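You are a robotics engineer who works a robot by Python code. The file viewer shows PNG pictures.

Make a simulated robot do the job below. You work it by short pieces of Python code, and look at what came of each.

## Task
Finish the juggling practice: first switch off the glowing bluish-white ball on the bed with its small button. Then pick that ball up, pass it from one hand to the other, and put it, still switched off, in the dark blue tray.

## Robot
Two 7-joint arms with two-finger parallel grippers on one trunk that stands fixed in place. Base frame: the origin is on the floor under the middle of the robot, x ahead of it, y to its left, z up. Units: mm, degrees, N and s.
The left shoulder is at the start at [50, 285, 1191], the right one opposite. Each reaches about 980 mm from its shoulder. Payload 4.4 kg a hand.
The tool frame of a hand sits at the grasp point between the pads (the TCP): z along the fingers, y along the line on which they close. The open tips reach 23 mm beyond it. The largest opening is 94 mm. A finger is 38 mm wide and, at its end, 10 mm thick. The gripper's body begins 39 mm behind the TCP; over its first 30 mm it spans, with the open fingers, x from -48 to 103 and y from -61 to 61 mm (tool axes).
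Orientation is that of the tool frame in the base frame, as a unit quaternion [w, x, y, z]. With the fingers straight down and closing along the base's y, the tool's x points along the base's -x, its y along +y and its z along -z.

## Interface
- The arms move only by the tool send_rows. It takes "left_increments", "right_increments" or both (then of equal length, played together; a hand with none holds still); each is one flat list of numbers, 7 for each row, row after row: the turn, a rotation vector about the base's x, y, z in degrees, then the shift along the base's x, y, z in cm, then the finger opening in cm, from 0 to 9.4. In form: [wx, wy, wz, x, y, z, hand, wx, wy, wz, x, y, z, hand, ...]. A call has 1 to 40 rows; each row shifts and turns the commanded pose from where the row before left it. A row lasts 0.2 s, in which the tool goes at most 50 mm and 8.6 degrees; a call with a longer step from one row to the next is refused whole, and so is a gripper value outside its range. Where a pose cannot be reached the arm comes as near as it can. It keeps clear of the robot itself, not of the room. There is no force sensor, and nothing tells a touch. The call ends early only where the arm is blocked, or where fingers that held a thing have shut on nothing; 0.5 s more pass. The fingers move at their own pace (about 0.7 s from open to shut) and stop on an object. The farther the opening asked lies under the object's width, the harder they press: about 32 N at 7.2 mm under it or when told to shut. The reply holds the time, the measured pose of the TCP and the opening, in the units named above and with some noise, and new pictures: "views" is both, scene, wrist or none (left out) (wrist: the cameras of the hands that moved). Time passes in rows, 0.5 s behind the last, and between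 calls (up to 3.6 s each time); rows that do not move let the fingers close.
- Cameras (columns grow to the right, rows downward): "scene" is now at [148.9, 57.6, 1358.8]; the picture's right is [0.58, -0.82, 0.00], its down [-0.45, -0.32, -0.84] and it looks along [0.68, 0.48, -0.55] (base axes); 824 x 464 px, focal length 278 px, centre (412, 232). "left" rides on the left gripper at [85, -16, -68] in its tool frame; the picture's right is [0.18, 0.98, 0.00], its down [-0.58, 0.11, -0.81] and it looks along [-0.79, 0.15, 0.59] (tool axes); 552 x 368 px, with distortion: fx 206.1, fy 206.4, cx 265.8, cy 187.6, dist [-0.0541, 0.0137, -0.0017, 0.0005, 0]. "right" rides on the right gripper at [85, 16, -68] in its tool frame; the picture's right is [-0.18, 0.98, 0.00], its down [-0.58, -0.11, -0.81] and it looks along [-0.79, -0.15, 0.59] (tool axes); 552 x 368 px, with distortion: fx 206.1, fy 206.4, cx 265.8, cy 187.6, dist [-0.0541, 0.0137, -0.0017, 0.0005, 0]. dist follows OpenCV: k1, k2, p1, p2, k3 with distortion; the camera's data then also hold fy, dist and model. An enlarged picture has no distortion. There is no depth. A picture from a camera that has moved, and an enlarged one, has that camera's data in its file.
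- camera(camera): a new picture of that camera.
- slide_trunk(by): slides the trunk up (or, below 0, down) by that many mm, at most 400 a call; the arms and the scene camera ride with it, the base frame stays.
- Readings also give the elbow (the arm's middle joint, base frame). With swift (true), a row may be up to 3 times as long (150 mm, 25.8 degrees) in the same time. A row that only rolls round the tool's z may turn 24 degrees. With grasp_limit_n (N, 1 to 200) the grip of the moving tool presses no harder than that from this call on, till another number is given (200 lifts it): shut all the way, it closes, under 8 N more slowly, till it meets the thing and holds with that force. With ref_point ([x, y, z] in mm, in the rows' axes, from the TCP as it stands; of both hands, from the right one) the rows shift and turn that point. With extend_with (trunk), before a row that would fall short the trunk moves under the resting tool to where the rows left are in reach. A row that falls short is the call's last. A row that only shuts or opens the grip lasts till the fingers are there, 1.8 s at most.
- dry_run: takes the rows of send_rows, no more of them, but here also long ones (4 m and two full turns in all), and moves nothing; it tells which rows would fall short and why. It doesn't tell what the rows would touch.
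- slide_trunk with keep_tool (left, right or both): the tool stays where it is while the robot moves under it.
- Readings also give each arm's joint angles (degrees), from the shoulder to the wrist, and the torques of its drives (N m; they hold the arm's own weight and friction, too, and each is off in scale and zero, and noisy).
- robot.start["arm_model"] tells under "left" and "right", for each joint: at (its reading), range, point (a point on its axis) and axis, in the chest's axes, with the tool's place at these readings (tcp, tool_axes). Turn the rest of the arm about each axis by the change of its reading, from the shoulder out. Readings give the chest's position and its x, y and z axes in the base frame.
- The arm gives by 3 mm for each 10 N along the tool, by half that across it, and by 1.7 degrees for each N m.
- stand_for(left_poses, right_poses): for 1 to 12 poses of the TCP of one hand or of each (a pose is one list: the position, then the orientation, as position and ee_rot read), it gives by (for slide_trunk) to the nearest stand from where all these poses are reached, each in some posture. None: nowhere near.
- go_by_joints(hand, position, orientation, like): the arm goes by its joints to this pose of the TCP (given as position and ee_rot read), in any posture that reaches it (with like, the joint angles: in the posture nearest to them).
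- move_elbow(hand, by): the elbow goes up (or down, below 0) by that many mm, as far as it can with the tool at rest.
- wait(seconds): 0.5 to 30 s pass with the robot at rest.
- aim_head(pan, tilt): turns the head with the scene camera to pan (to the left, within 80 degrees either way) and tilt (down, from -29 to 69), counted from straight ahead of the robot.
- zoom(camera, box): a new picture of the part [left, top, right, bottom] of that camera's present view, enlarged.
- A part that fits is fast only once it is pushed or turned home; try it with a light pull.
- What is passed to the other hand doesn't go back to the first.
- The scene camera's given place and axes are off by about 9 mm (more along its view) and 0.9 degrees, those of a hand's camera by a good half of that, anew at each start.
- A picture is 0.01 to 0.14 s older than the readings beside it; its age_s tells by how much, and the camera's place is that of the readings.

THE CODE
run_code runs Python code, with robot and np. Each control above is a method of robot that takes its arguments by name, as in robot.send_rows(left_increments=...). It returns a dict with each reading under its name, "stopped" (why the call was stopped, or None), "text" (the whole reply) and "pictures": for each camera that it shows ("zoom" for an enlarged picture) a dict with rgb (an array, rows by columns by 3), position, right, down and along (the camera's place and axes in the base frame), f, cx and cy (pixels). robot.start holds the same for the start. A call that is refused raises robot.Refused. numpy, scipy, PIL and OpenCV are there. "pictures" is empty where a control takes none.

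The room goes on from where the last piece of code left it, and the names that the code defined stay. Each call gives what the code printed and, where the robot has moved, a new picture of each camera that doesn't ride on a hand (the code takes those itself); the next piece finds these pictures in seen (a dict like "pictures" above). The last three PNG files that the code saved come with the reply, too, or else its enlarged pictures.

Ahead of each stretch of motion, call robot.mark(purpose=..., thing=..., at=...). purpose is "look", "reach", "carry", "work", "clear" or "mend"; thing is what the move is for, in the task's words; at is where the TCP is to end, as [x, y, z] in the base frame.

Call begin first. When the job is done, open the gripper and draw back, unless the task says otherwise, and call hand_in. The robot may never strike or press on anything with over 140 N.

Request:
begin()

```text
The code runs in /workdir/runs/start0.
t: 0.0
left_position: [380.7, 582.5, 1047.1]
left_ee_rot: [0.0, -0.001, 1.0, 0.0]
left_width: 93.9
left_joint angles: [17.4, 114.1, -31.5, 120.1, 104.8, -68.4, 17.1]
left_joint torques: [11.22, 20.53, 8.0, -2.14, 0.57, -0.04, -0.27]
left_elbow: [17.7, 673.1, 1351.8]
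right_position: [585.5, 66.0, 981.8]
right_ee_rot: [0.0, 0.0, 1.0, 0.0]
right_width: 93.9
right_joint angles: [83.8, 7.0, -88.4, 82.6, -96.2, 90.0, -104.5]
right_joint torques: [29.21, -3.73, 9.19, -0.95, -0.19, 0.29, 0.01]
right_elbow: [467.4, -315.8, 1147.8]
trunk travel left (down, up): [-271.0, 293.0]
chest position: [0.3, -0.1, 1191.1]
chest axes: [[1.0, 0.0004, 0.0], [-0.0004, 1.0, 0.0], [0.0, 0.0, 1.0]]
head pan, tilt: [35.2, 33.2]
at 0 s; pictures: scene
```

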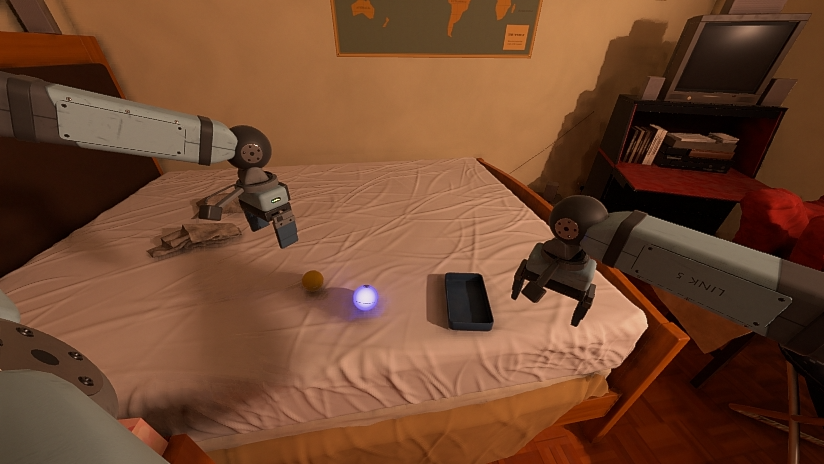

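```python
from PIL import Image
import json
print(robot.start.keys())
print(robot.start['arm_model'])
def info(p): return {k:(np.round(v,4).tolist() if not isinstance(v,(str,type(None))) else v) for k,v in p.items() if k!='rgb'}
def save(p,name,s=1):
    im=Image.fromarray(np.asarray(p['rgb']).astype(np.uint8))
    if s!=1: im=im.resize((int(im.width*s),int(im.height*s)),Image.LANCZOS)
    im.save(name)
S0=robot.start['pictures']['scene'];print(info(S0))
z=robot.zoom(camera='scene',box=[335,272,397,322]);Z0=z['pictures']['zoom'];print(info(Z0),Z0['rgb'].shape);save(Z0,'z0.png')
L0=robot.camera(camera='left')['pictures']['left'];print(info(L0));save(L0,'l0.png',2)
R0=robot.camera(camera='right')['pictures']['right'];print(info(R0));save(R0,'r0.png',2)
```

```text
dict_keys(['stopped', 'text', 't', 'left_position', 'left_ee_rot', 'left_width', 'left_joint angles', 'left_joint torques', 'left_elbow', 'right_position', 'right_ee_rot', 'right_width', 'right_joint angles', 'right_joint torques', 'right_elbow', 'trunk travel left (down, up)', 'chest position', 'chest axes', 'head pan, tilt', 'pictures', 'arm_model'])
{'left': {'at': [17.39, 114.12, -31.47, 120.05, 104.78, -68.38, 17.15], 'range': [[-66.0, 170.0], [-23.0, 147.0], [-147.0, 147.0], [2.0, 144.0], [-164.0, 164.0], [-115.0, 115.0], [-172.0, 172.0]], 'point': [[50.0, 209.4, 0.0], [50.0, 285.0, 0.0], [34.6, 400.0, 49.1], [17.8, 672.6, 159.8], [139.1, 655.7, 117.4], [380.9, 581.6, 17.3], [380.9, 581.6, -37.7]], 'axis': [[0.0, -1.0, 0.0], [0.9543, 0.0, 0.2989], [0.1221, -0.9127, -0.39], [-0.2656, 0.3486, -0.8989], [-0.8889, 0.2724, 0.3683], [-0.2931, -0.9561, -0.0004], [-0.0002, -0.0004, 1.0]], 'slides': [False, False, False, False, False, False, False], 'tcp': [380.9, 581.6, -144.7], 'tool_axes': [[-1.0, -0.0018, -0.0002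], [-0.0018, 1.0, 0.0004], [0.0002, 0.0004, -1.0]]}, 'right': {'at': [83.77, 7.02, -88.43, 82.6, -96.23, 90.01, -104.45], 'range': [[-66.0, 170.0], [-23.0, 147.0], [-147.0, 147.0], [2.0, 144.0], [-164.0, 164.0], [-115.0, 115.0], [-172.0, 172.0]], 'point': [[50.0, -209.4, 0.0], [50.0, -285.0, 0.0], [174.3, -300.4, -13.6], [466.9, -316.5, -45.0], [518.2, -197.6, -47.2], [586.3, 65.8, -47.2], [586.3, 65.8, -102.2]], 'axis': [[0.0, -1.0, 0.0], [-0.1086, 0.0, -0.9941], [0.9866, -0.1222, -0.1078], [0.1052, -0.0272, 0.9941], [0.2505, 0.9681, 0.0], [-0.9681, 0.2505, 0.0001], [-0.0001, -0.0001, -1.0]], 'slides': [False, False, False, False, False, False, False], 'tcp': [586.3, 65.8, -209.2], 'tool_axes': [[-1.0, 0.0009, 0.0001], [0.0009, 1.0, -0.0001], [-0.0001, -0.0001, -1.0]]}}
{'position': [148.9, 57.6, 1358.8], 'right': [0.5766, -0.817, 0.0], 'down': [-0.4472, -0.3156, -0.8369], 'along': [0.6838, 0.4826, -0.5473], 'f': 278.3, 'cx': 412.0, 'cy': 232.0, 'age_s': 0.041}
{'position': [148.9, 57.6, 1358.8], 'right': [0.5766, -0.817, 0.0], 'down': [-0.4472, -0.3156, -0.8369], 'along': [0.6838, 0.4826, -0.5473], 'f': 2582.7, 'cx': 838.9, 'cy': -371.2, 'age_s': 0.041} (464, 824, 3)
{'position': [296.7, 565.2, 1116.6], 'right': [-0.1867, 0.9824, -0.0012], 'down': [0.581, 0.1114, 0.8063], 'along': [0.7922, 0.1498, -0.5916], 'f': 206.1, 'cx': 265.8, 'cy': 187.6, 'fy': 206.4, 'dist': [-0.0541, 0.0137, -0.0017, 0.0005, 0.0], 'model': 'radial', 'age_s': 0.044}
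{'position': [500.3, 82.2, 1050.3], 'right': [0.1859, 0.9826, 0.0003], 'down': [0.5803, -0.11, 0.8068], 'along': [0.7929, -0.1498, -0.5907], 'f': 206.1, 'cx': 265.8, 'cy': 187.6, 'fy': 206.4, 'dist': [-0.0541, 0.0137, -0.0017, 0.0005, 0.0], 'model': 'radial', 'age_s': 0.036}
at 0 s; pictures: z0.png, l0.png, r0.png
```

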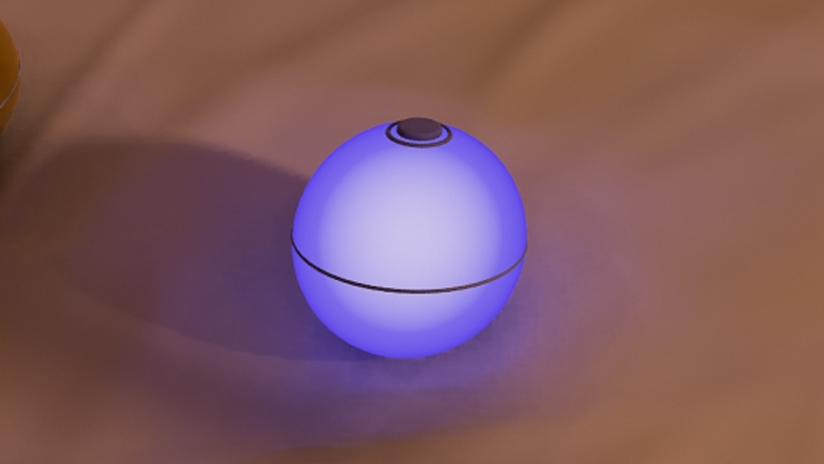

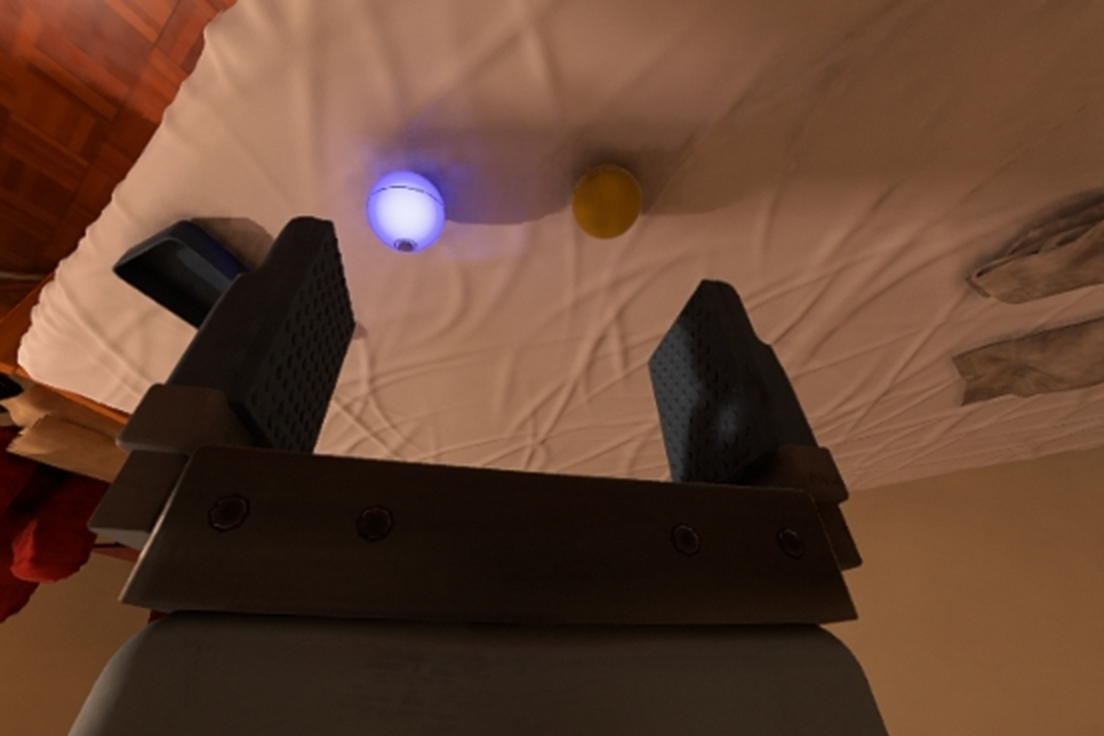

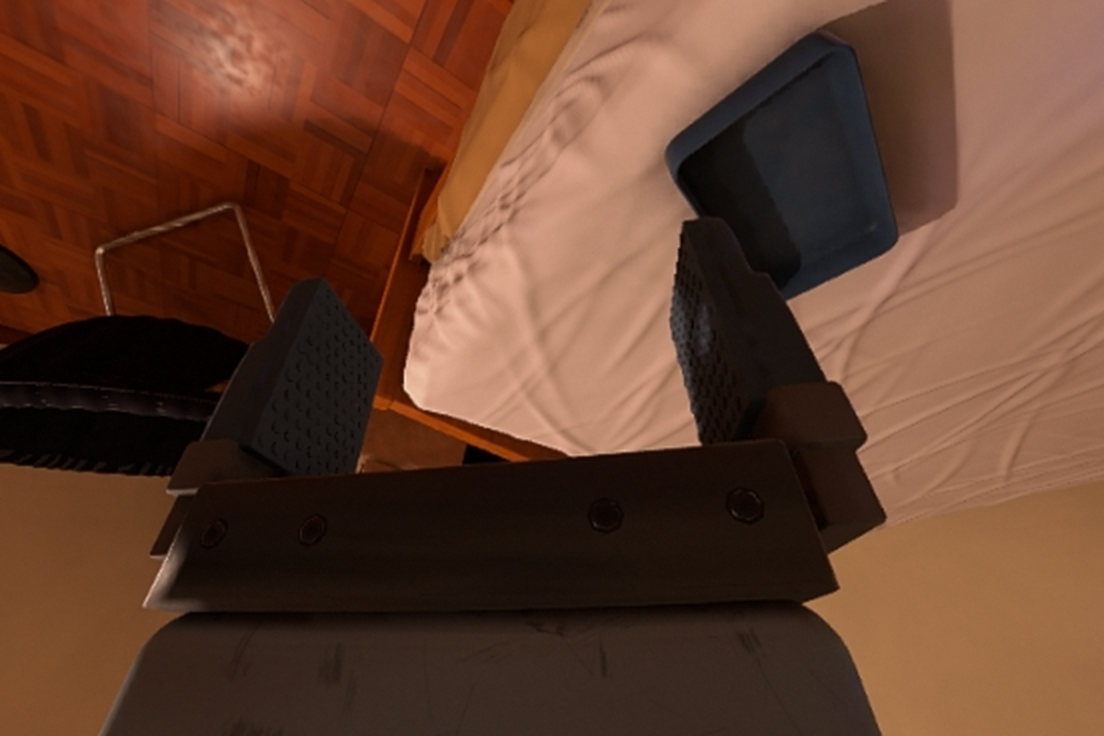

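```python
z=robot.zoom(camera='left',box=[160,76,246,134]);ZL=z['pictures']['zoom'];print(info(ZL),ZL['rgb'].shape);save(ZL,'zl.png')
z=robot.zoom(camera='scene',box=[400,260,542,340]);ZT=z['pictures']['zoom'];print(info(ZT),ZT['rgb'].shape);save(ZT,'zt.png')
z=robot.zoom(camera='right',box=[290,0,530,160]);ZR=z['pictures']['zoom'];print(info(ZR),ZR['rgb'].shape);save(ZR,'zr.png')
```

```text
{'position': [296.7, 565.2, 1116.6], 'right': [-0.1867, 0.9824, -0.0012], 'down': [0.581, 0.1114, 0.8063], 'along': [0.7922, 0.1498, -0.5916], 'f': 1269.1, 'cx': 671.4, 'cy': 702.8, 'age_s': 0.044} (372, 552, 3)
{'position': [148.9, 57.6, 1358.8], 'right': [0.5766, -0.817, 0.0], 'down': [-0.4472, -0.3156, -0.8369], 'along': [0.6838, 0.4826, -0.5473], 'f': 1614.2, 'cx': 69.8, 'cy': -162.4, 'age_s': 0.041} (464, 824, 3)
{'position': [500.3, 82.2, 1050.3], 'right': [0.1859, 0.9826, 0.0003], 'down': [0.5803, -0.11, 0.8068], 'along': [0.7929, -0.1498, -0.5907], 'f': 447.9, 'cx': -52.8, 'cy': 428.7, 'age_s': 0.036} (372, 552, 3)
at 0 s; pictures: zl.png, zt.png, zr.png
```

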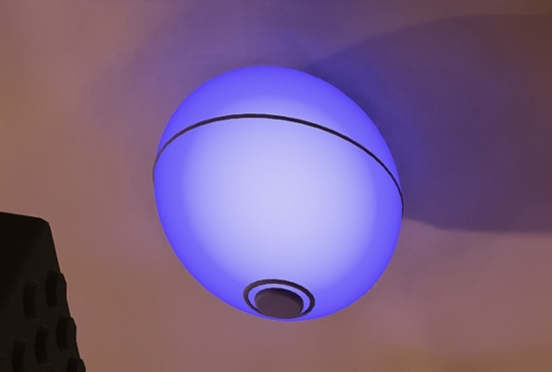

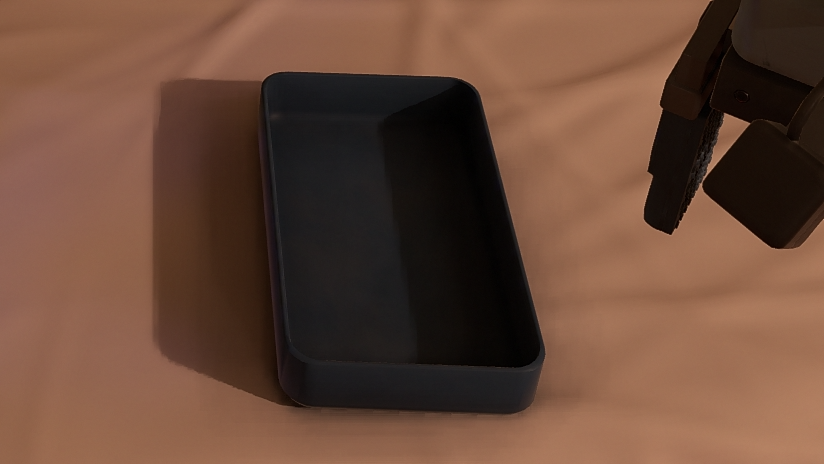

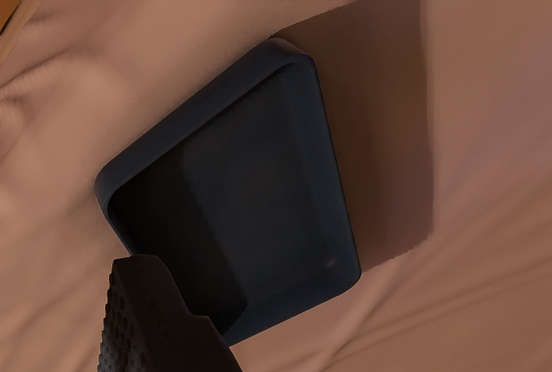

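```python
import cv2
from scipy.optimize import least_squares
from scipy.spatial.transform import Rotation as Rot
np.set_printoptions(precision=2,suppress=True)
def ray(p,u,v):
    if p.get('dist') is not None and np.any(p['dist']):
        K=np.array([[p['f'],0,p['cx']],[0,p['fy'],p['cy']],[0,0,1.]])
        x,y=cv2.undistortPoints(np.array([[[u,v]]],float),K,np.array(p['dist'],float))[0,0]
    else:
        x,y=(u-p['cx'])/p['f'],(v-p['cy'])/p['f']
    d=np.array(p['right'])*x+np.array(p['down'])*y+np.array(p['along'])
    return np.array(p['position'],float),d/np.linalg.norm(d)
def proj(p,X):
    d=np.array(X,float)-np.array(p['position'])
    M=np.array([p['right'],p['down'],p['along']]).T
    c=np.linalg.solve(M,d)
    if p.get('dist') is not None and np.any(p['dist']):
        K=np.array([[p['f'],0,p['cx']],[0,p['fy'],p['cy']],[0,0,1.]])
        return cv2.projectPoints(c[None],np.zeros(3),np.zeros(3),K,np.array(p['dist'],float))[0][0,0]
    return np.array([p['cx']+p['f']*c[0]/c[2],p['cy']+p['f']*c[1]/c[2]])
def tri(rs):
    A=np.zeros((3,3));b=np.zeros(3)
    for o,d in rs:
        P=np.eye(3)-np.outer(d,d);A+=P;b+=P@o
    X=np.linalg.solve(A,b)
    return X,[np.linalg.norm(np.cross(X-o,d)) for o,d in rs]
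def onz(p,u,v,z):
    o,d=ray(p,u,v);return o+d*(z-o[2])/d[2]
def cone(p,pts):
    D=np.array([ray(p,u,v)[1] for u,v in pts])
    keep=np.ones(len(D),bool)
    for i in range(4):
        w=np.linalg.lstsq(D[keep],np.ones(keep.sum()),rcond=None)[0]
        a=w/np.linalg.norm(w);ang=np.arccos(1/np.linalg.norm(w))
        res=np.arccos(D@a)-ang
        keep=np.abs(res)<2*res[keep].std()+1e-6
    return a,ang,res[keep].std()*p['f']
def ballcont(p):
    im=p['rgb'].astype(int)
    m=((im[...,2]>185)).astype(np.uint8)
    m=cv2.morphologyEx(m,cv2.MORPH_CLOSE,np.ones((9,9),np.uint8))
    cs,_=cv2.findContours(m,cv2.RETR_EXTERNAL,cv2.CHAIN_APPROX_NONE)
    return max(cs,key=cv2.contourArea)[:,0,:]
rs=[];angs=[]
for p,n in((Z0,'a'),(ZL,'b')):
    c=ballcont(p);a,ang,r=cone(p,c);print(a,np.degrees(ang),r)
    rs.append((np.array(p['position']),a));angs.append(ang)
    im=p['rgb'].copy();im[c[:,1],c[:,0]]=[0,255,0];Image.fromarray(im).save(n+'.png')
B,e=tri(rs);print(B,e,[np.linalg.norm(B-o)*np.sin(g) for (o,_),g in zip(rs,angs)])
print('button',tri([ray(Z0,419.5,126.5),ray(ZL,278,304)]))
print('ring',tri([ray(Z0,419.5,133.5),ray(ZL,279,298)]))
for a,b in[((295,360),(312,56)),((540,364),(101,201)),((265,75),(359,281))]:
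    print(tri([ray(ZT,*a),ray(ZR,*b)]))
print('yellow',tri([ray(S0,313,281),ray(L0,607/2,202/2)]))
```

```text
[ 0.46  0.52 -0.72] 2.452456478268227 0.2930409589916608
[ 0.55 -0.18 -0.81] 4.7524801837859245 0.22285350727919334
[532.76 489.86 767.36] [np.float64(0.4650951954403104), np.float64(0.46509519544028755)] [np.float64(35.389484242139346), np.float64(35.47823061195885)]
button (array([545.98, 494.29, 800.86]), [np.float64(0.19554248885498035), np.float64(0.1955424888550036)])
ring (array([545.59, 494.16, 798.43]), [np.float64(0.27810624836463504), np.float64(0.2781062483646364)])
(array([608.12, 255.64, 753.57]), [np.float64(1.042390001310227), np.float64(1.0423900013102252)])
(array([669.58, 158.75, 751.53]), [np.float64(3.858554748920116), np.float64(3.858554748920057)])
(array([779.42, 367.06, 742.57]), [np.float64(1.2002971325077338), np.float64(1.2002971325077123)])
yellow (array([491.3 , 672.86, 763.03]), [np.float64(0.533791936619518), np.float64(0.5337919366196452)])
at 0 s; pictures: a.png, b.png
```

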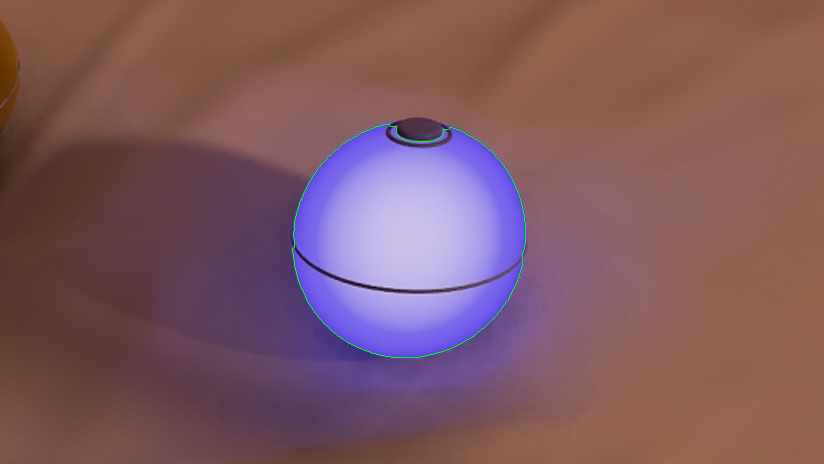

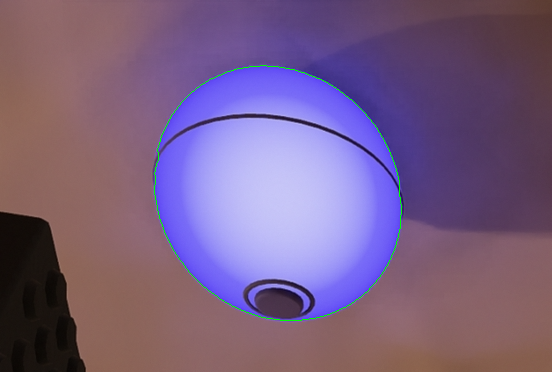

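```python
z=robot.zoom(camera='scene',box=[150,118,390,253]);ZGL=z['pictures']['zoom'];print(info(ZGL));
z=robot.zoom(camera='scene',box=[440,190,690,331]);ZGR=z['pictures']['zoom'];print(info(ZGR));
z=robot.zoom(camera='scene',box=[225,190,335,252]);ZGL2=z['pictures']['zoom'];print(info(ZGL2));
def bright(p,name,g=0.55,s=1,pts=None):
    im=(255*(np.asarray(p['rgb'])/255.)**g).astype(np.uint8)
    if s!=1: im=cv2.resize(im,None,fx=s,fy=s,interpolation=cv2.INTER_CUBIC)
    if pts is not None:
        for X in pts:
            u=(proj(p,X)+0.0)*s;cv2.circle(im,(int(round(u[0])),int(round(u[1]))),2,(0,255,0),-1)
    Image.fromarray(im).save(name)
def RQ(q): return Rot.from_quat([q[1],q[2],q[3],q[0]])
def QR(R): q=R.as_quat();return [float(q[3]),float(q[0]),float(q[1]),float(q[2])]
def toolpts(r,h):
    P=np.array(r[h+'_position']);R=RQ(r[h+'_ee_rot']);w=r[h+'_width']/2
    L=[[0,0,0],[0,0,-162]]+[[x,s*(w+t),23] for x in(-19,0,19) for s in(-1,1) for t in(0,10)]
    return P+R.apply(L)
bright(ZGL,'a.png',pts=toolpts(robot.start,'left'),s=1.5);bright(ZGR,'b.png',pts=toolpts(robot.start,'right'),s=1.5);bright(ZGL2,'c.png',pts=toolpts(robot.start,'left'),s=1.5)
```

```text
{'position': [148.9, 57.6, 1358.8], 'right': [0.5766, -0.817, 0.0], 'down': [-0.4472, -0.3156, -0.8369], 'along': [0.6838, 0.4826, -0.5473], 'f': 955.5, 'cx': 899.5, 'cy': 391.6, 'age_s': 0.041}
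{'position': [148.9, 57.6, 1358.8], 'right': [0.5766, -0.817, 0.0], 'down': [-0.4472, -0.3156, -0.8369], 'along': [0.6838, 0.4826, -0.5473], 'f': 915.8, 'cx': -91.5, 'cy': 138.2, 'age_s': 0.041}
{'position': [148.9, 57.6, 1358.8], 'right': [0.5766, -0.817, 0.0], 'down': [-0.4472, -0.3156, -0.8369], 'along': [0.6838, 0.4826, -0.5473], 'f': 2082.8, 'cx': 1399.9, 'cy': 314.3, 'age_s': 0.041}
at 0 s; pictures: a.png, b.png, c.png
```

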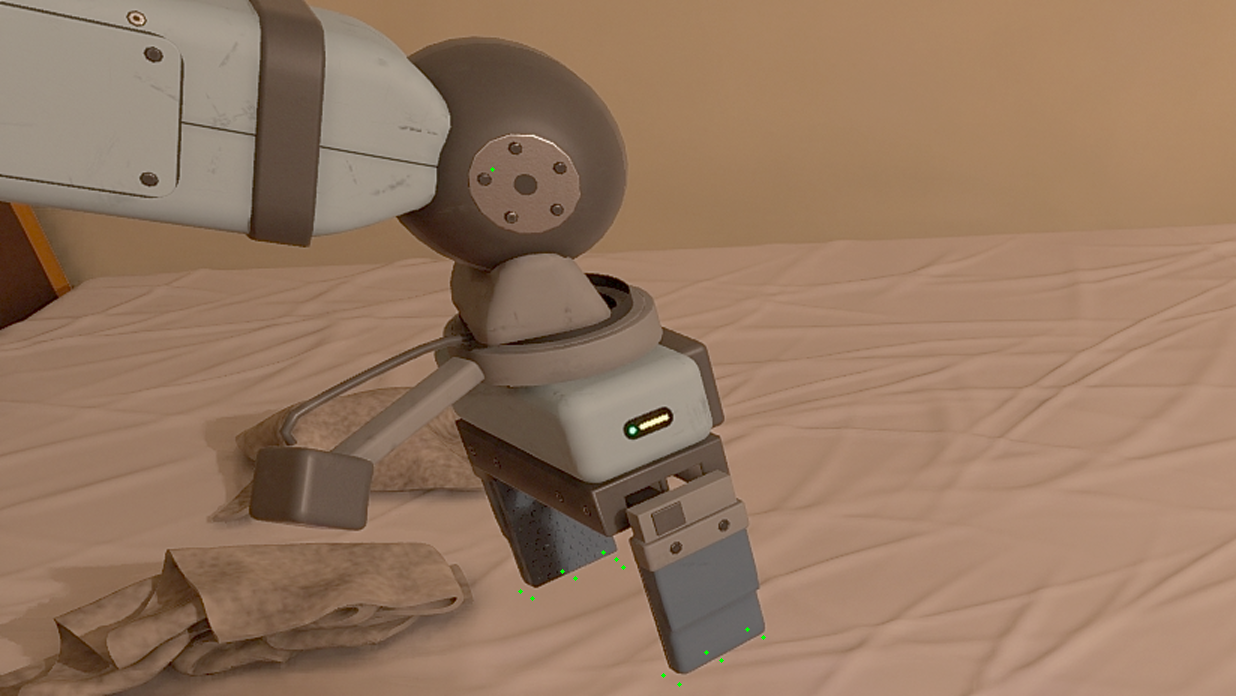

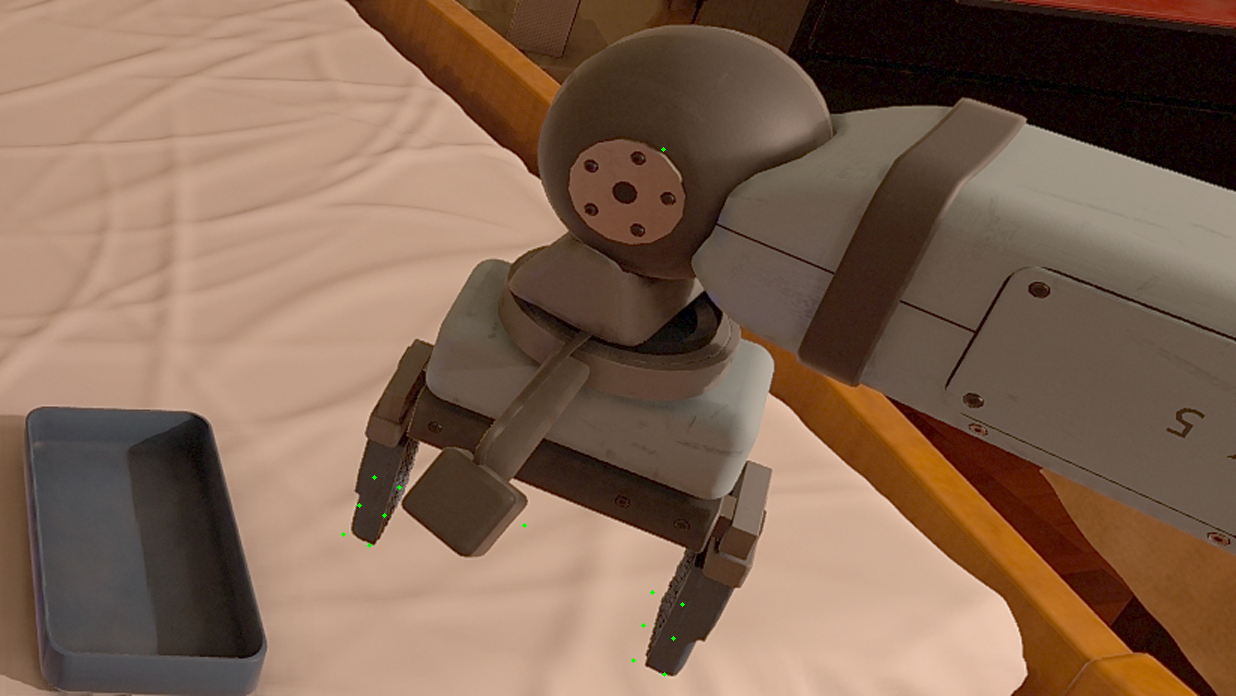

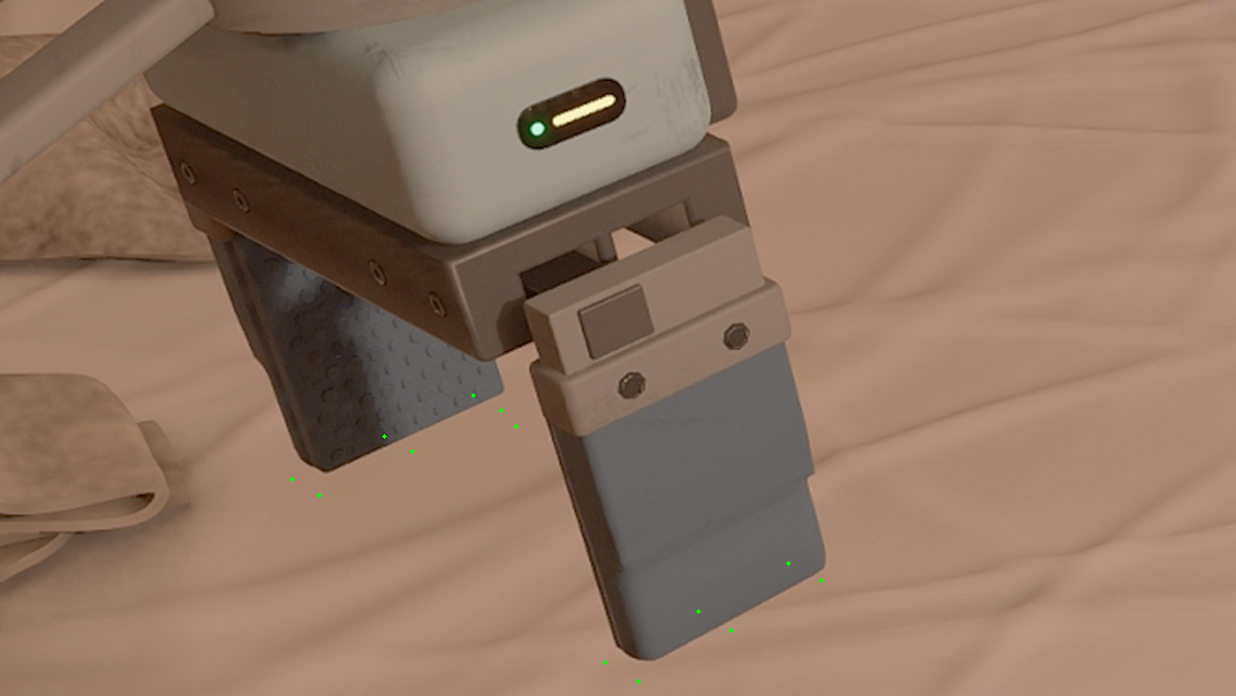

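```python
def projv(p,X):
    M=np.array([p['right'],p['down'],p['along']]).T
    c=(X-np.array(p['position']))@np.linalg.inv(M).T
    return np.stack([p['cx']+p['f']*c[...,0]/c[...,2],p['cy']+p['f']*c[...,1]/c[...,2]],-1),c[...,2]
def Z(cam,box): return robot.zoom(camera=cam,box=[int(b) for b in box])['pictures']['zoom']
tiles={'scene':[Z('scene',[x,y,x+206,y+116]) for x in(120,300,480) for y in(190,295)],
 'left':[Z('left',[x,y,x+204,y+136]) for x in(0,174,348) for y in(0,110)],
 'right':[Z('right',[x,y,x+204,y+136]) for x in(174,348) for y in(0,110)]}
gx,gy=np.meshgrid(np.arange(200,1300,1.0),np.arange(1100,-150,-1.0));G=np.stack([gx,gy,np.full_like(gx,725)],-1)
orth={}
for k,ts in tiles.items():
    out=np.zeros(G.shape,np.uint8)
    for p in ts:
        uv,d=projv(p,G);h,w=p['rgb'].shape[:2]
        m=(uv[...,0]>1)&(uv[...,0]<w-2)&(uv[...,1]>1)&(uv[...,1]<h-2)&(d>0)
        im=cv2.remap(p['rgb'],(uv[...,0]-.5).astype(np.float32),(uv[...,1]-.5).astype(np.float32),cv2.INTER_LINEAR)
        out[m]=im[m]
    orth[k]=out;Image.fromarray((255*(out/255.)**.7).astype(np.uint8)).save('o_'+k+'.png')
```

```text
at 0 s; pictures: o_scene.png, o_left.png, o_right.png
```

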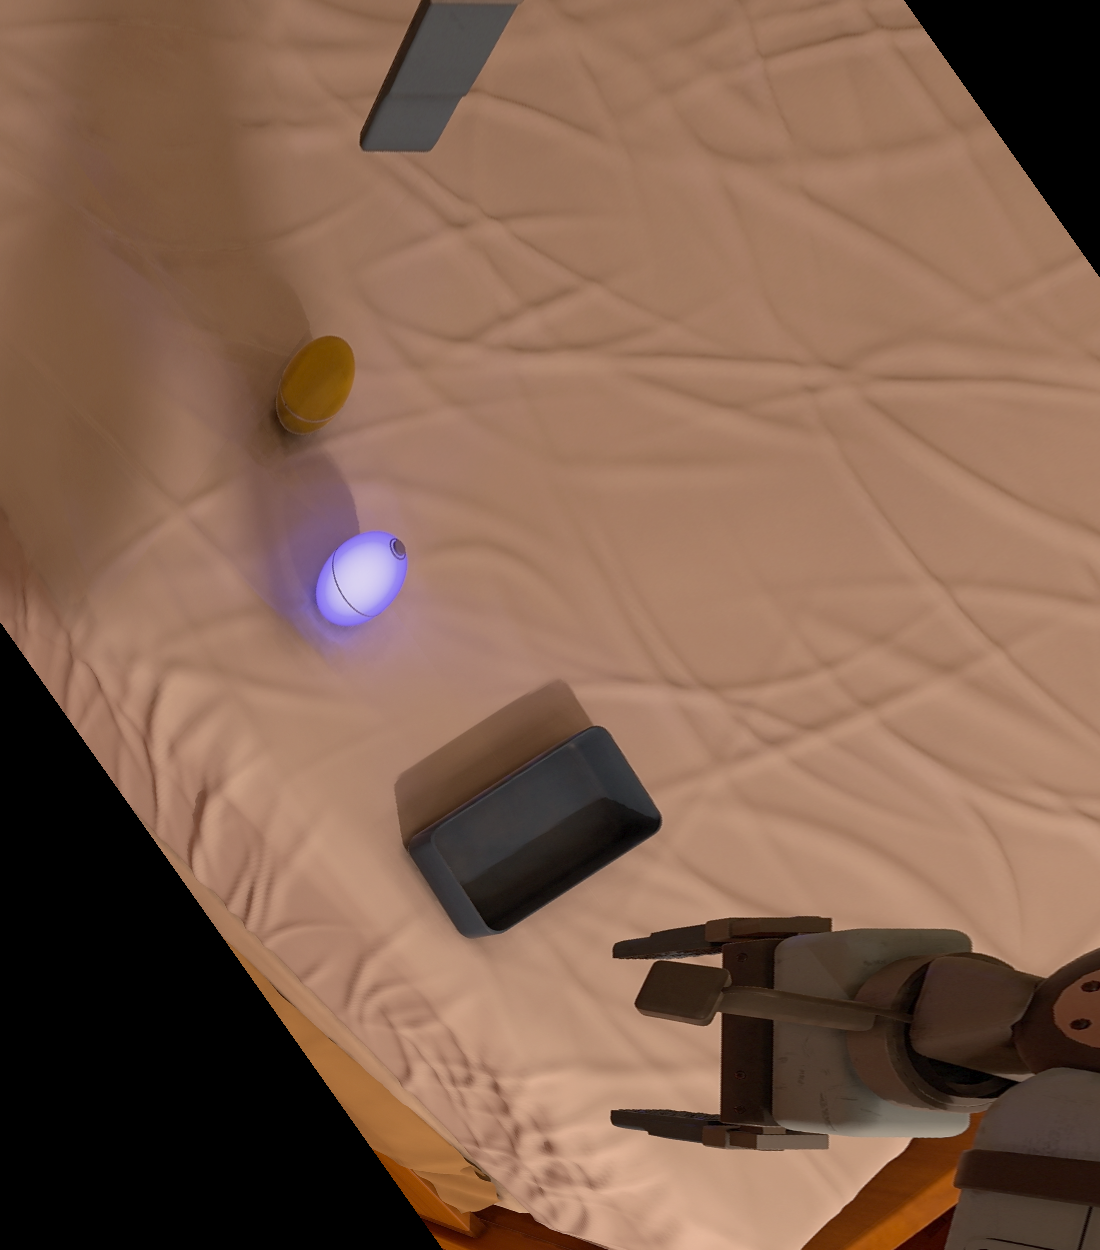

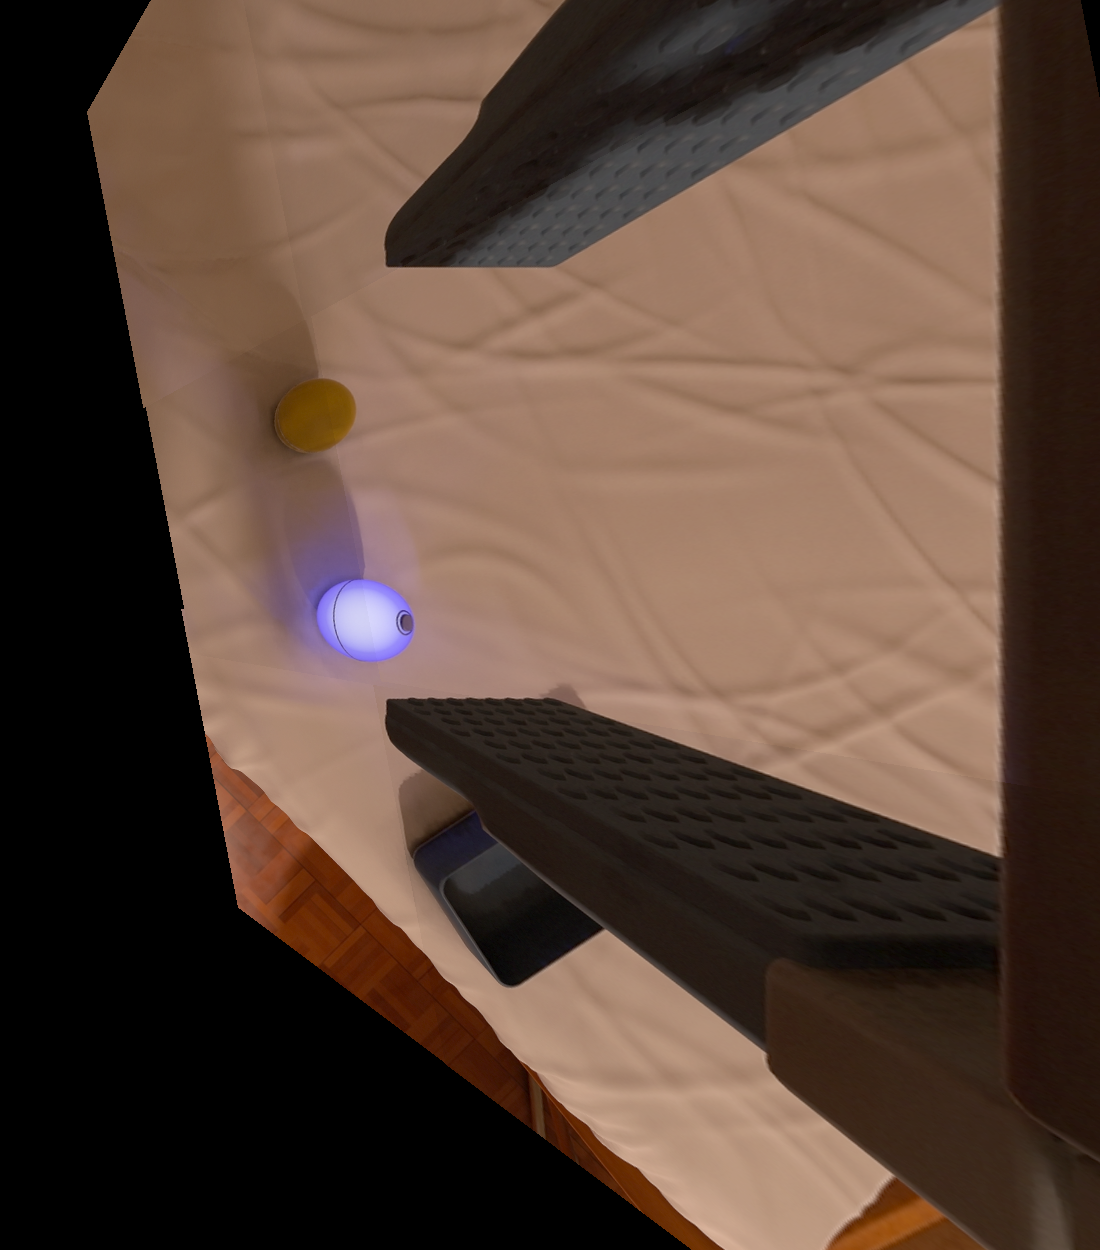

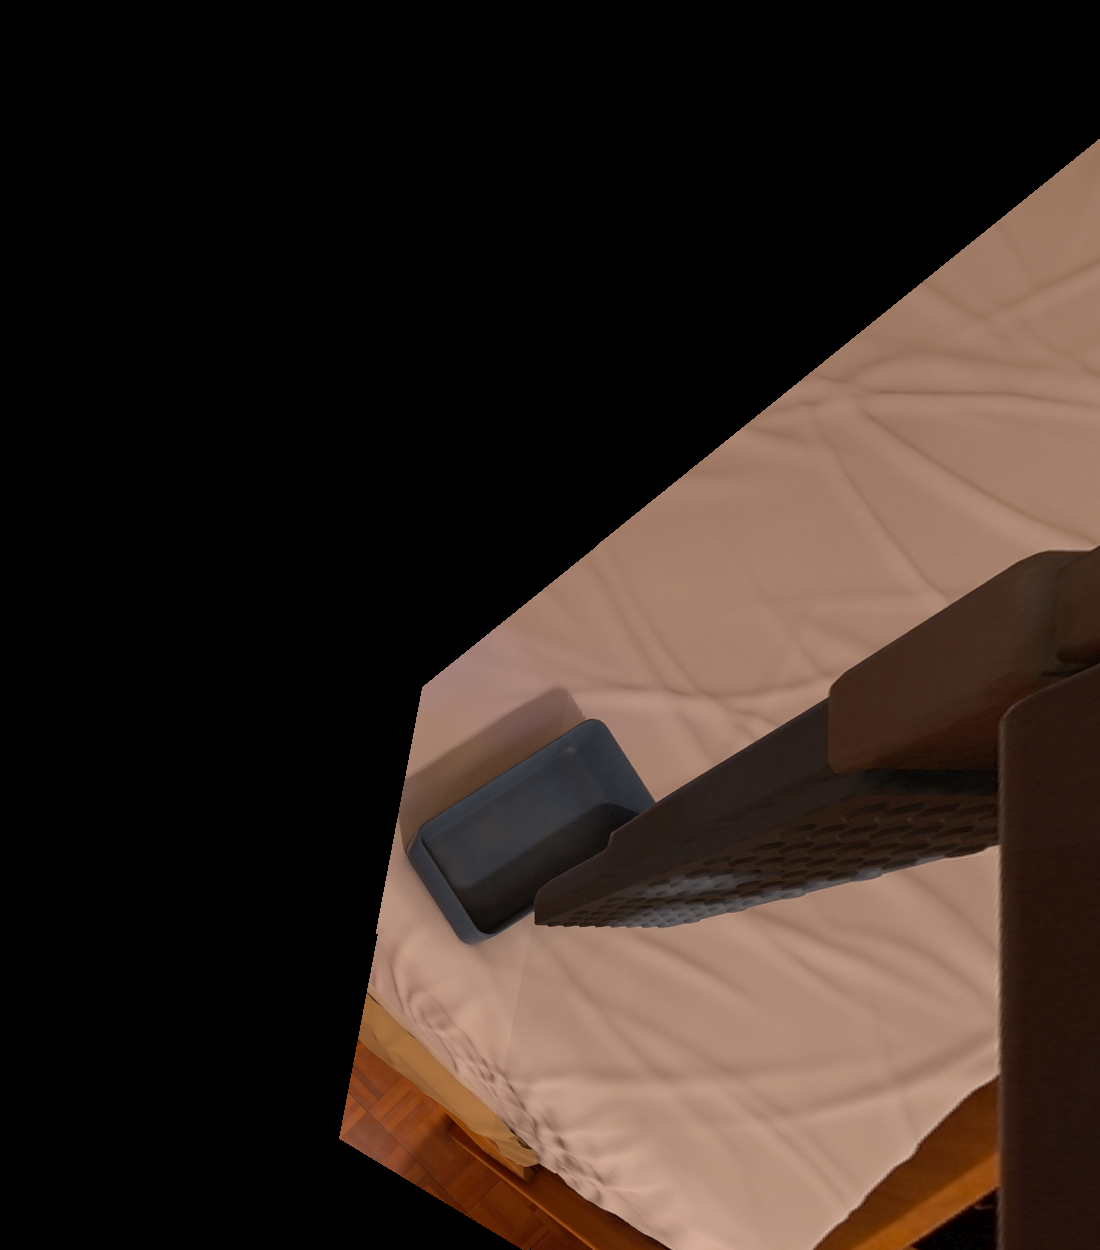

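```python
def hp(im):
    g=np.log(im[...,:2].astype(np.float32).mean(-1)+5)
    return cv2.GaussianBlur(g,(0,0),2)-cv2.GaussianBlur(g,(0,0),10)
H={k:hp(v) for k,v in orth.items()}
Mk={k:cv2.erode(((v[...,0]>75)&(v[...,2]<v[...,0])&(v[...,2]>20)).astype(np.uint8),np.ones((25,25),np.uint8)) for k,v in orth.items()}
hw=36;sr=26;matches=[]
for cy in range(70,1180,36):
  for cx in range(70,1030,36):
    if Mk['scene'][cy-hw:cy+hw+1,cx-hw:cx+hw+1].min()==0: continue
    T=H['scene'][cy-hw:cy+hw+1,cx-hw:cx+hw+1]
    gy_,gx_=np.gradient(T);ev=np.linalg.eigvalsh([[np.sum(gx_**2),np.sum(gx_*gy_)],[np.sum(gx_*gy_),np.sum(gy_**2)]])
    if ev[0]<0.12*ev[1]: continue
    ob={'scene':np.array([200+cx,1100-cy,725.])}
    for k in('left','right'):
        Rr=cv2.matchTemplate(H[k][cy-hw-sr:cy+hw+sr+1,cx-hw-sr:cx+hw+sr+1],T,cv2.TM_CCOEFF_NORMED)
        _,mx,_,(i,j)=cv2.minMaxLoc(Rr)
        if mx<0.85 or min(i,j)<1 or max(i,j)>2*sr-1: continue
        if Mk[k][cy+j-sr-hw:cy+j-sr+hw+1,cx+i-sr-hw:cx+i-sr+hw+1].min()==0: continue
        di=.5*(Rr[j,i-1]-Rr[j,i+1])/(Rr[j,i-1]-2*mx+Rr[j,i+1]);dj=.5*(Rr[j-1,i]-Rr[j+1,i])/(Rr[j-1,i]-2*mx+Rr[j+1,i])
        ob[k]=np.array([200+cx+i+di-sr,1100-(cy+j+dj-sr),725.])
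    if len(ob)>1: matches.append(ob)
print(len(matches),sum('left' in m for m in matches),sum('right' in m for m in matches),sum(len(m)==3 for m in matches))
base={'scene':S0,'left':L0,'right':R0}
def Mx(p):
    M=np.array([p['right'],p['down'],p['along']]).T;U,_,V=np.linalg.svd(M);return U@V
def unit(v): v=np.array(v,float);return v/np.linalg.norm(v)
# an observation: (cam, picture, nominal world direction, sigma rad)
def corr_ray(cal,cam,p,d):
    c=cal[cam];M=Mx(p)
    return np.array(p['position'])+M@c[:3], M@Rot.from_rotvec(np.radians(c[3:])).apply(M.T@d)
def corr(p,cam):
    c=CAL[cam];M=Mx(p);M2=M@Rot.from_rotvec(np.radians(c[3:])).as_matrix();q=dict(p)
    q['position']=np.array(p['position'])+M@c[:3];q['right'],q['down'],q['along']=M2.T;return q
tracks=[[(k,base[k],unit(X-np.array(base[k]['position'])),0.002) for k,X in m.items()] for m in matches]
named={'ball':[('scene',Z0,cone(Z0,ballcont(Z0)+.5)[0],.0005),('left',ZL,cone(ZL,ballcont(ZL)+.5)[0],.0007)]}
known=[]
def tp(r,h,l): return np.array(r[h+'_position'])+RQ(r[h+'_ee_rot']).apply(l)
st=robot.start
sl=np.array([(420,52),(470,38),(520,45),(570,72),(610,113),(626,165),(615,215),(590,247),(440,252),(410,228)])/1.5
srr=np.array([(690,26),(620,43),(570,84),(545,125),(539,165),(552,212),(750,37),(800,70),(828,112)])/1.5
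for p,pts,h in((ZGL,sl,'left'),(ZGR,srr,'right')):
    a,ang,r=cone(p,pts);X=tp(st,h,[0,0,-162]);print(h,np.linalg.norm(X-p['position'])*np.sin(ang),r)
    known.append((X,('scene',p,a,.002)))
known.append((tp(st,'left',[0,47,23]),('scene',ZGL2,ray(ZGL2,415/1.5,432/1.5)[1],.002)))
known.append((tp(st,'right',[18,47,23]),('scene',ZGR,ray(ZGR,375/1.5,544/1.5)[1],.003)))
known.append((tp(st,'right',[18,-47,23]),('scene',ZGR,ray(ZGR,646/1.5,665/1.5)[1],.003)))
def od(k,u,v): return unit(np.array([200+u,1100-v,725.])-np.array(base[k]['position']))
def toolpose_from_cam(p,h):
    return None
for l,(u,v) in(([18,47,23],(387,266)),([-18,47,23],(556,266)),([18,-47,23],(387,700)),([-18,-47,23],(556,699))):
    known.append((tp(st,'left',l),('left',L0,od('left',u,v),.008)))
for l,(u,v) in(([18,47,23],(684,222)),([-18,47,23],(671,328)),([18,-47,23],(322,279)),([-18,-47,23],(383,358))):
    known.append((tp(st,'right',l),('right',R0,ray(R0,u/2,v/2)[1],.01)))
def unpack(x): return {'scene':x[:6],'left':x[6:12],'right':x[12:18]}
def wtri(cal,t):
    rs=[corr_ray(cal,*o[:3]) for o in t];X=tri(rs)[0]
    A=np.zeros((3,3));b=np.zeros(3)
    for (o,d),ob in zip(rs,t):
        P=(np.eye(3)-np.outer(d,d))/(ob[3]*np.linalg.norm(X-o))**2;A+=P;b+=P@o
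    return np.linalg.solve(A,b),rs
extra=[]
def resid(x):
    cal=unpack(x);R=[x/np.array([5,5,8,.6,.6,.6]+[3,3,4,.35,.35,.35]*2)]
    for t in tracks+list(named.values()):
        X,rs=wtri(cal,t)
        for (o,d),ob in zip(rs,t): R.append(np.cross(unit(X-o),d)/ob[3])
    for X,ob in known:
        o,d=corr_ray(cal,*ob[:3]);R.append(np.cross(unit(X-o),d)/ob[3])
    for f in extra: R.append(f(cal))
    return np.concatenate(R)
sol=least_squares(resid,np.zeros(18),loss='soft_l1',f_scale=2);CAL=unpack(sol.x);print(CAL,sol.cost)
print(np.sqrt(np.diag(np.linalg.inv(sol.jac.T@sol.jac))))
B=wtri(CAL,named['ball'])[0];print('ball',B,[np.linalg.norm(B-corr(p,k)['position'])*np.sin(g) for p,k,g in((Z0,'scene',angs[0]),(ZL,'left',angs[1]))])
P=np.array([wtri(CAL,t)[0] for t in tracks]);print(P[(P[:,0]<1000)&(P[:,1]<720)&(P[:,1]>100)])
print(resid(sol.x)[-3*len(known):].reshape(-1,3))
for a,b in[((295,360),(312,56)),((540,364),(103,203)),((265,75),(359,281))]:
    print(tri([ray(corr(ZT,'scene'),*a),ray(corr(ZR,'right'),*b)]))
```

```text
97 87 26 16
left 38.32254254421753 0.31528886668189626
right 38.710927466679344 0.46215950299546393
{'scene': array([-6.23, -0.74,  2.54, -0.15,  0.28, -0.47]), 'left': array([ 4.99, -3.4 ,  7.03,  0.13,  0.15,  0.1 ]), 'right': array([ 5.86, -1.67,  5.75,  0.06,  0.48, -0.1 ])} 11.657828772338029
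[2.54 1.9  1.16 0.19 0.21 0.1  0.81 0.71 1.14 0.2  0.24 0.13 0.89 0.92
 1.5  0.26 0.21 0.19]
ball [537.37 495.95 756.36] [np.float64(35.81497162679119), np.float64(35.836313922681605)]
[[629.84 706.38 719.96]
 [666.17 706.85 719.57]
 [701.97 706.4  720.43]
 [737.53 705.87 721.27]
 [630.33 670.95 719.78]
 [666.58 671.27 719.52]
 [703.43 672.11 718.83]
 [739.91 672.45 718.76]
 [775.96 672.47 718.73]
 [994.29 673.78 718.31]
 [739.84 636.32 719.04]
 [776.03 636.42 719.01]
 [997.73 638.54 716.92]
 [739.66 599.87 720.22]
 [776.33 600.54 719.19]
 [812.72 600.8  718.93]
 [959.37 602.03 717.66]
 [995.77 602.61 717.4 ]
 [850.16 565.57 718.43]
 [961.96 567.47 716.6 ]
 [887.74 530.47 717.54]
 [924.21 531.04 717.46]
 [961.02 530.57 717.63]
 [997.13 530.54 717.77]
 [704.62 492.49 719.65]
 [925.42 495.13 717.03]
 [961.44 494.34 717.59]
 [997.22 494.4  717.89]
 [776.71 456.3  720.15]
 [813.15 456.43 720.19]
 [849.03 456.46 720.3 ]
 [884.98 456.44 720.48]
 [922.79 456.76 719.69]
 [959.27 457.25 719.32]
 [995.94 457.5  719.22]
 [884.89 420.18 720.85]
 [921.85 420.5  720.23]
 [959.17 421.01 719.61]
 [996.18 421.36 719.21]]
[[-0.21 -0.05 -0.51]
 [-0.13  0.37 -0.27]
 [ 0.22  0.03  0.2 ]
 [ 0.42 -0.36  0.4 ]
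 [-0.53 -0.18 -0.53]
 [ 0.23  0.08  0.22]
 [ 0.11 -0.36 -0.12]
 [-0.35  0.32 -0.39]
 [-0.11 -0.19 -0.05]
 [ 0.2   0.06  0.16]
 [ 0.2  -0.76  0.  ]
 [-0.44  0.03 -0.34]
 [-0.07  0.36 -0.36]]
(array([607.94, 257.27, 755.44]), [np.float64(2.8324783650827667), np.float64(2.8324783650827796)])
(array([670.63, 162.87, 752.77]), [np.float64(0.5255855763980462), np.float64(0.5255855763981329)])
(array([769.86, 363.24, 751.36]), [np.float64(0.7162822385192538), np.float64(0.7162822385193939)])
at 0 s; pictures: none, as the robot has not moved
```

```python
ZTc=corr(ZT,'scene');ZRc=corr(ZR,'right')
for zz in(753,756):
    print(zz)
    print('left edge',[onz(ZTc,*u,zz) for u in((262,90),(285,340))],[onz(ZRc,*u,zz) for u in((317,72),(360,265))])
    print('right edge',[onz(ZTc,*u,zz) for u in((480,95),(544,348))],[onz(ZRc,*u,zz) for u in((108,221),(130,255))])
    print('far',[onz(ZTc,*u,zz) for u in((280,71.5),(455,78))],[onz(ZRc,*u,zz) for u in((348,289),(232,345))])
    print('near',[onz(ZTc,*u,zz) for u in((315,363),(520,370))],[onz(ZRc,*u,zz) for u in((290,57),(113,188))])
def onsph(p,u,v,C,r):
    o,d=ray(p,u,v);b=d@(C-o);h=b*b-((C-o)@(C-o)-r*r);return o+d*(b-np.sqrt(max(h,0)))
Z0c=corr(Z0,'scene');ZLc=corr(ZL,'left')
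bt=tri([ray(Z0c,420,127),ray(ZLc,278.5,304.5)]);rg=tri([ray(Z0c,419.5,134),ray(ZLc,279.5,298.5)])
print(bt,bt[0]-B,np.linalg.norm(bt[0]-B),rg[0]-B,unit(rg[0]-B))
zb=Z('left',[188,113,218,133]);bright(zb,'a.png',.8,2)
zb2=Z('scene',[352,278,384,296]);bright(zb2,'b.png',.8,1)
bright(ZT,'c.png',.5,1.5)
```

```text
753
left edge [array([757.43, 358.08, 753.  ]), array([614.53, 264.85, 753.  ])] [array([618.63, 267.36, 753.  ]), array([752.14, 354.15, 753.  ])]
right edge [array([824.34, 258.53, 753.  ]), array([680.45, 165.23, 753.  ])] [array([683.5 , 166.83, 753.  ]), array([712.79, 185.24, 753.  ])]
far [array([776.67, 357.45, 753.  ]), array([829.22, 275.5 , 753.  ])] [array([774.02, 356.64, 753.  ]), array([820.82, 286.82, 753.  ])]
near [array([611.09, 247.38, 753.  ]), array([662.22, 169.5 , 753.  ])] [array([609.14, 250.51, 753.  ]), array([661.46, 167.64, 753.  ])]
756
left edge [array([754.4 , 356.62, 756.  ]), array([612.21, 263.85, 756.  ])] [array([617.46, 265.52, 756.  ]), array([749.6 , 351.41, 756.  ])]
right edge [array([820.98, 257.57, 756.  ]), array([677.81, 164.73, 756.  ])] [array([681.67, 166.01, 756.  ]), array([710.66, 184.23, 756.  ])]
far [array([773.55, 356.  , 756.  ]), array([825.84, 274.45, 756.  ])] [array([771.26, 353.88, 756.  ]), array([817.58, 284.78, 756.  ])]
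near [array([608.79, 246.47, 756.  ]), array([659.66, 168.98, 756.  ])] [array([608.07, 248.84, 756.  ]), array([659.86, 166.82, 756.  ])]
(array([550.42, 500.46, 790.61]), [np.float64(0.1594994035554085), np.float64(0.159499403555637)]) [13.04  4.51 34.25] 36.92250109055812 [12.52  4.41 31.9 ] [0.36 0.13 0.92]
at 0 s; pictures: a.png, b.png, c.png
```

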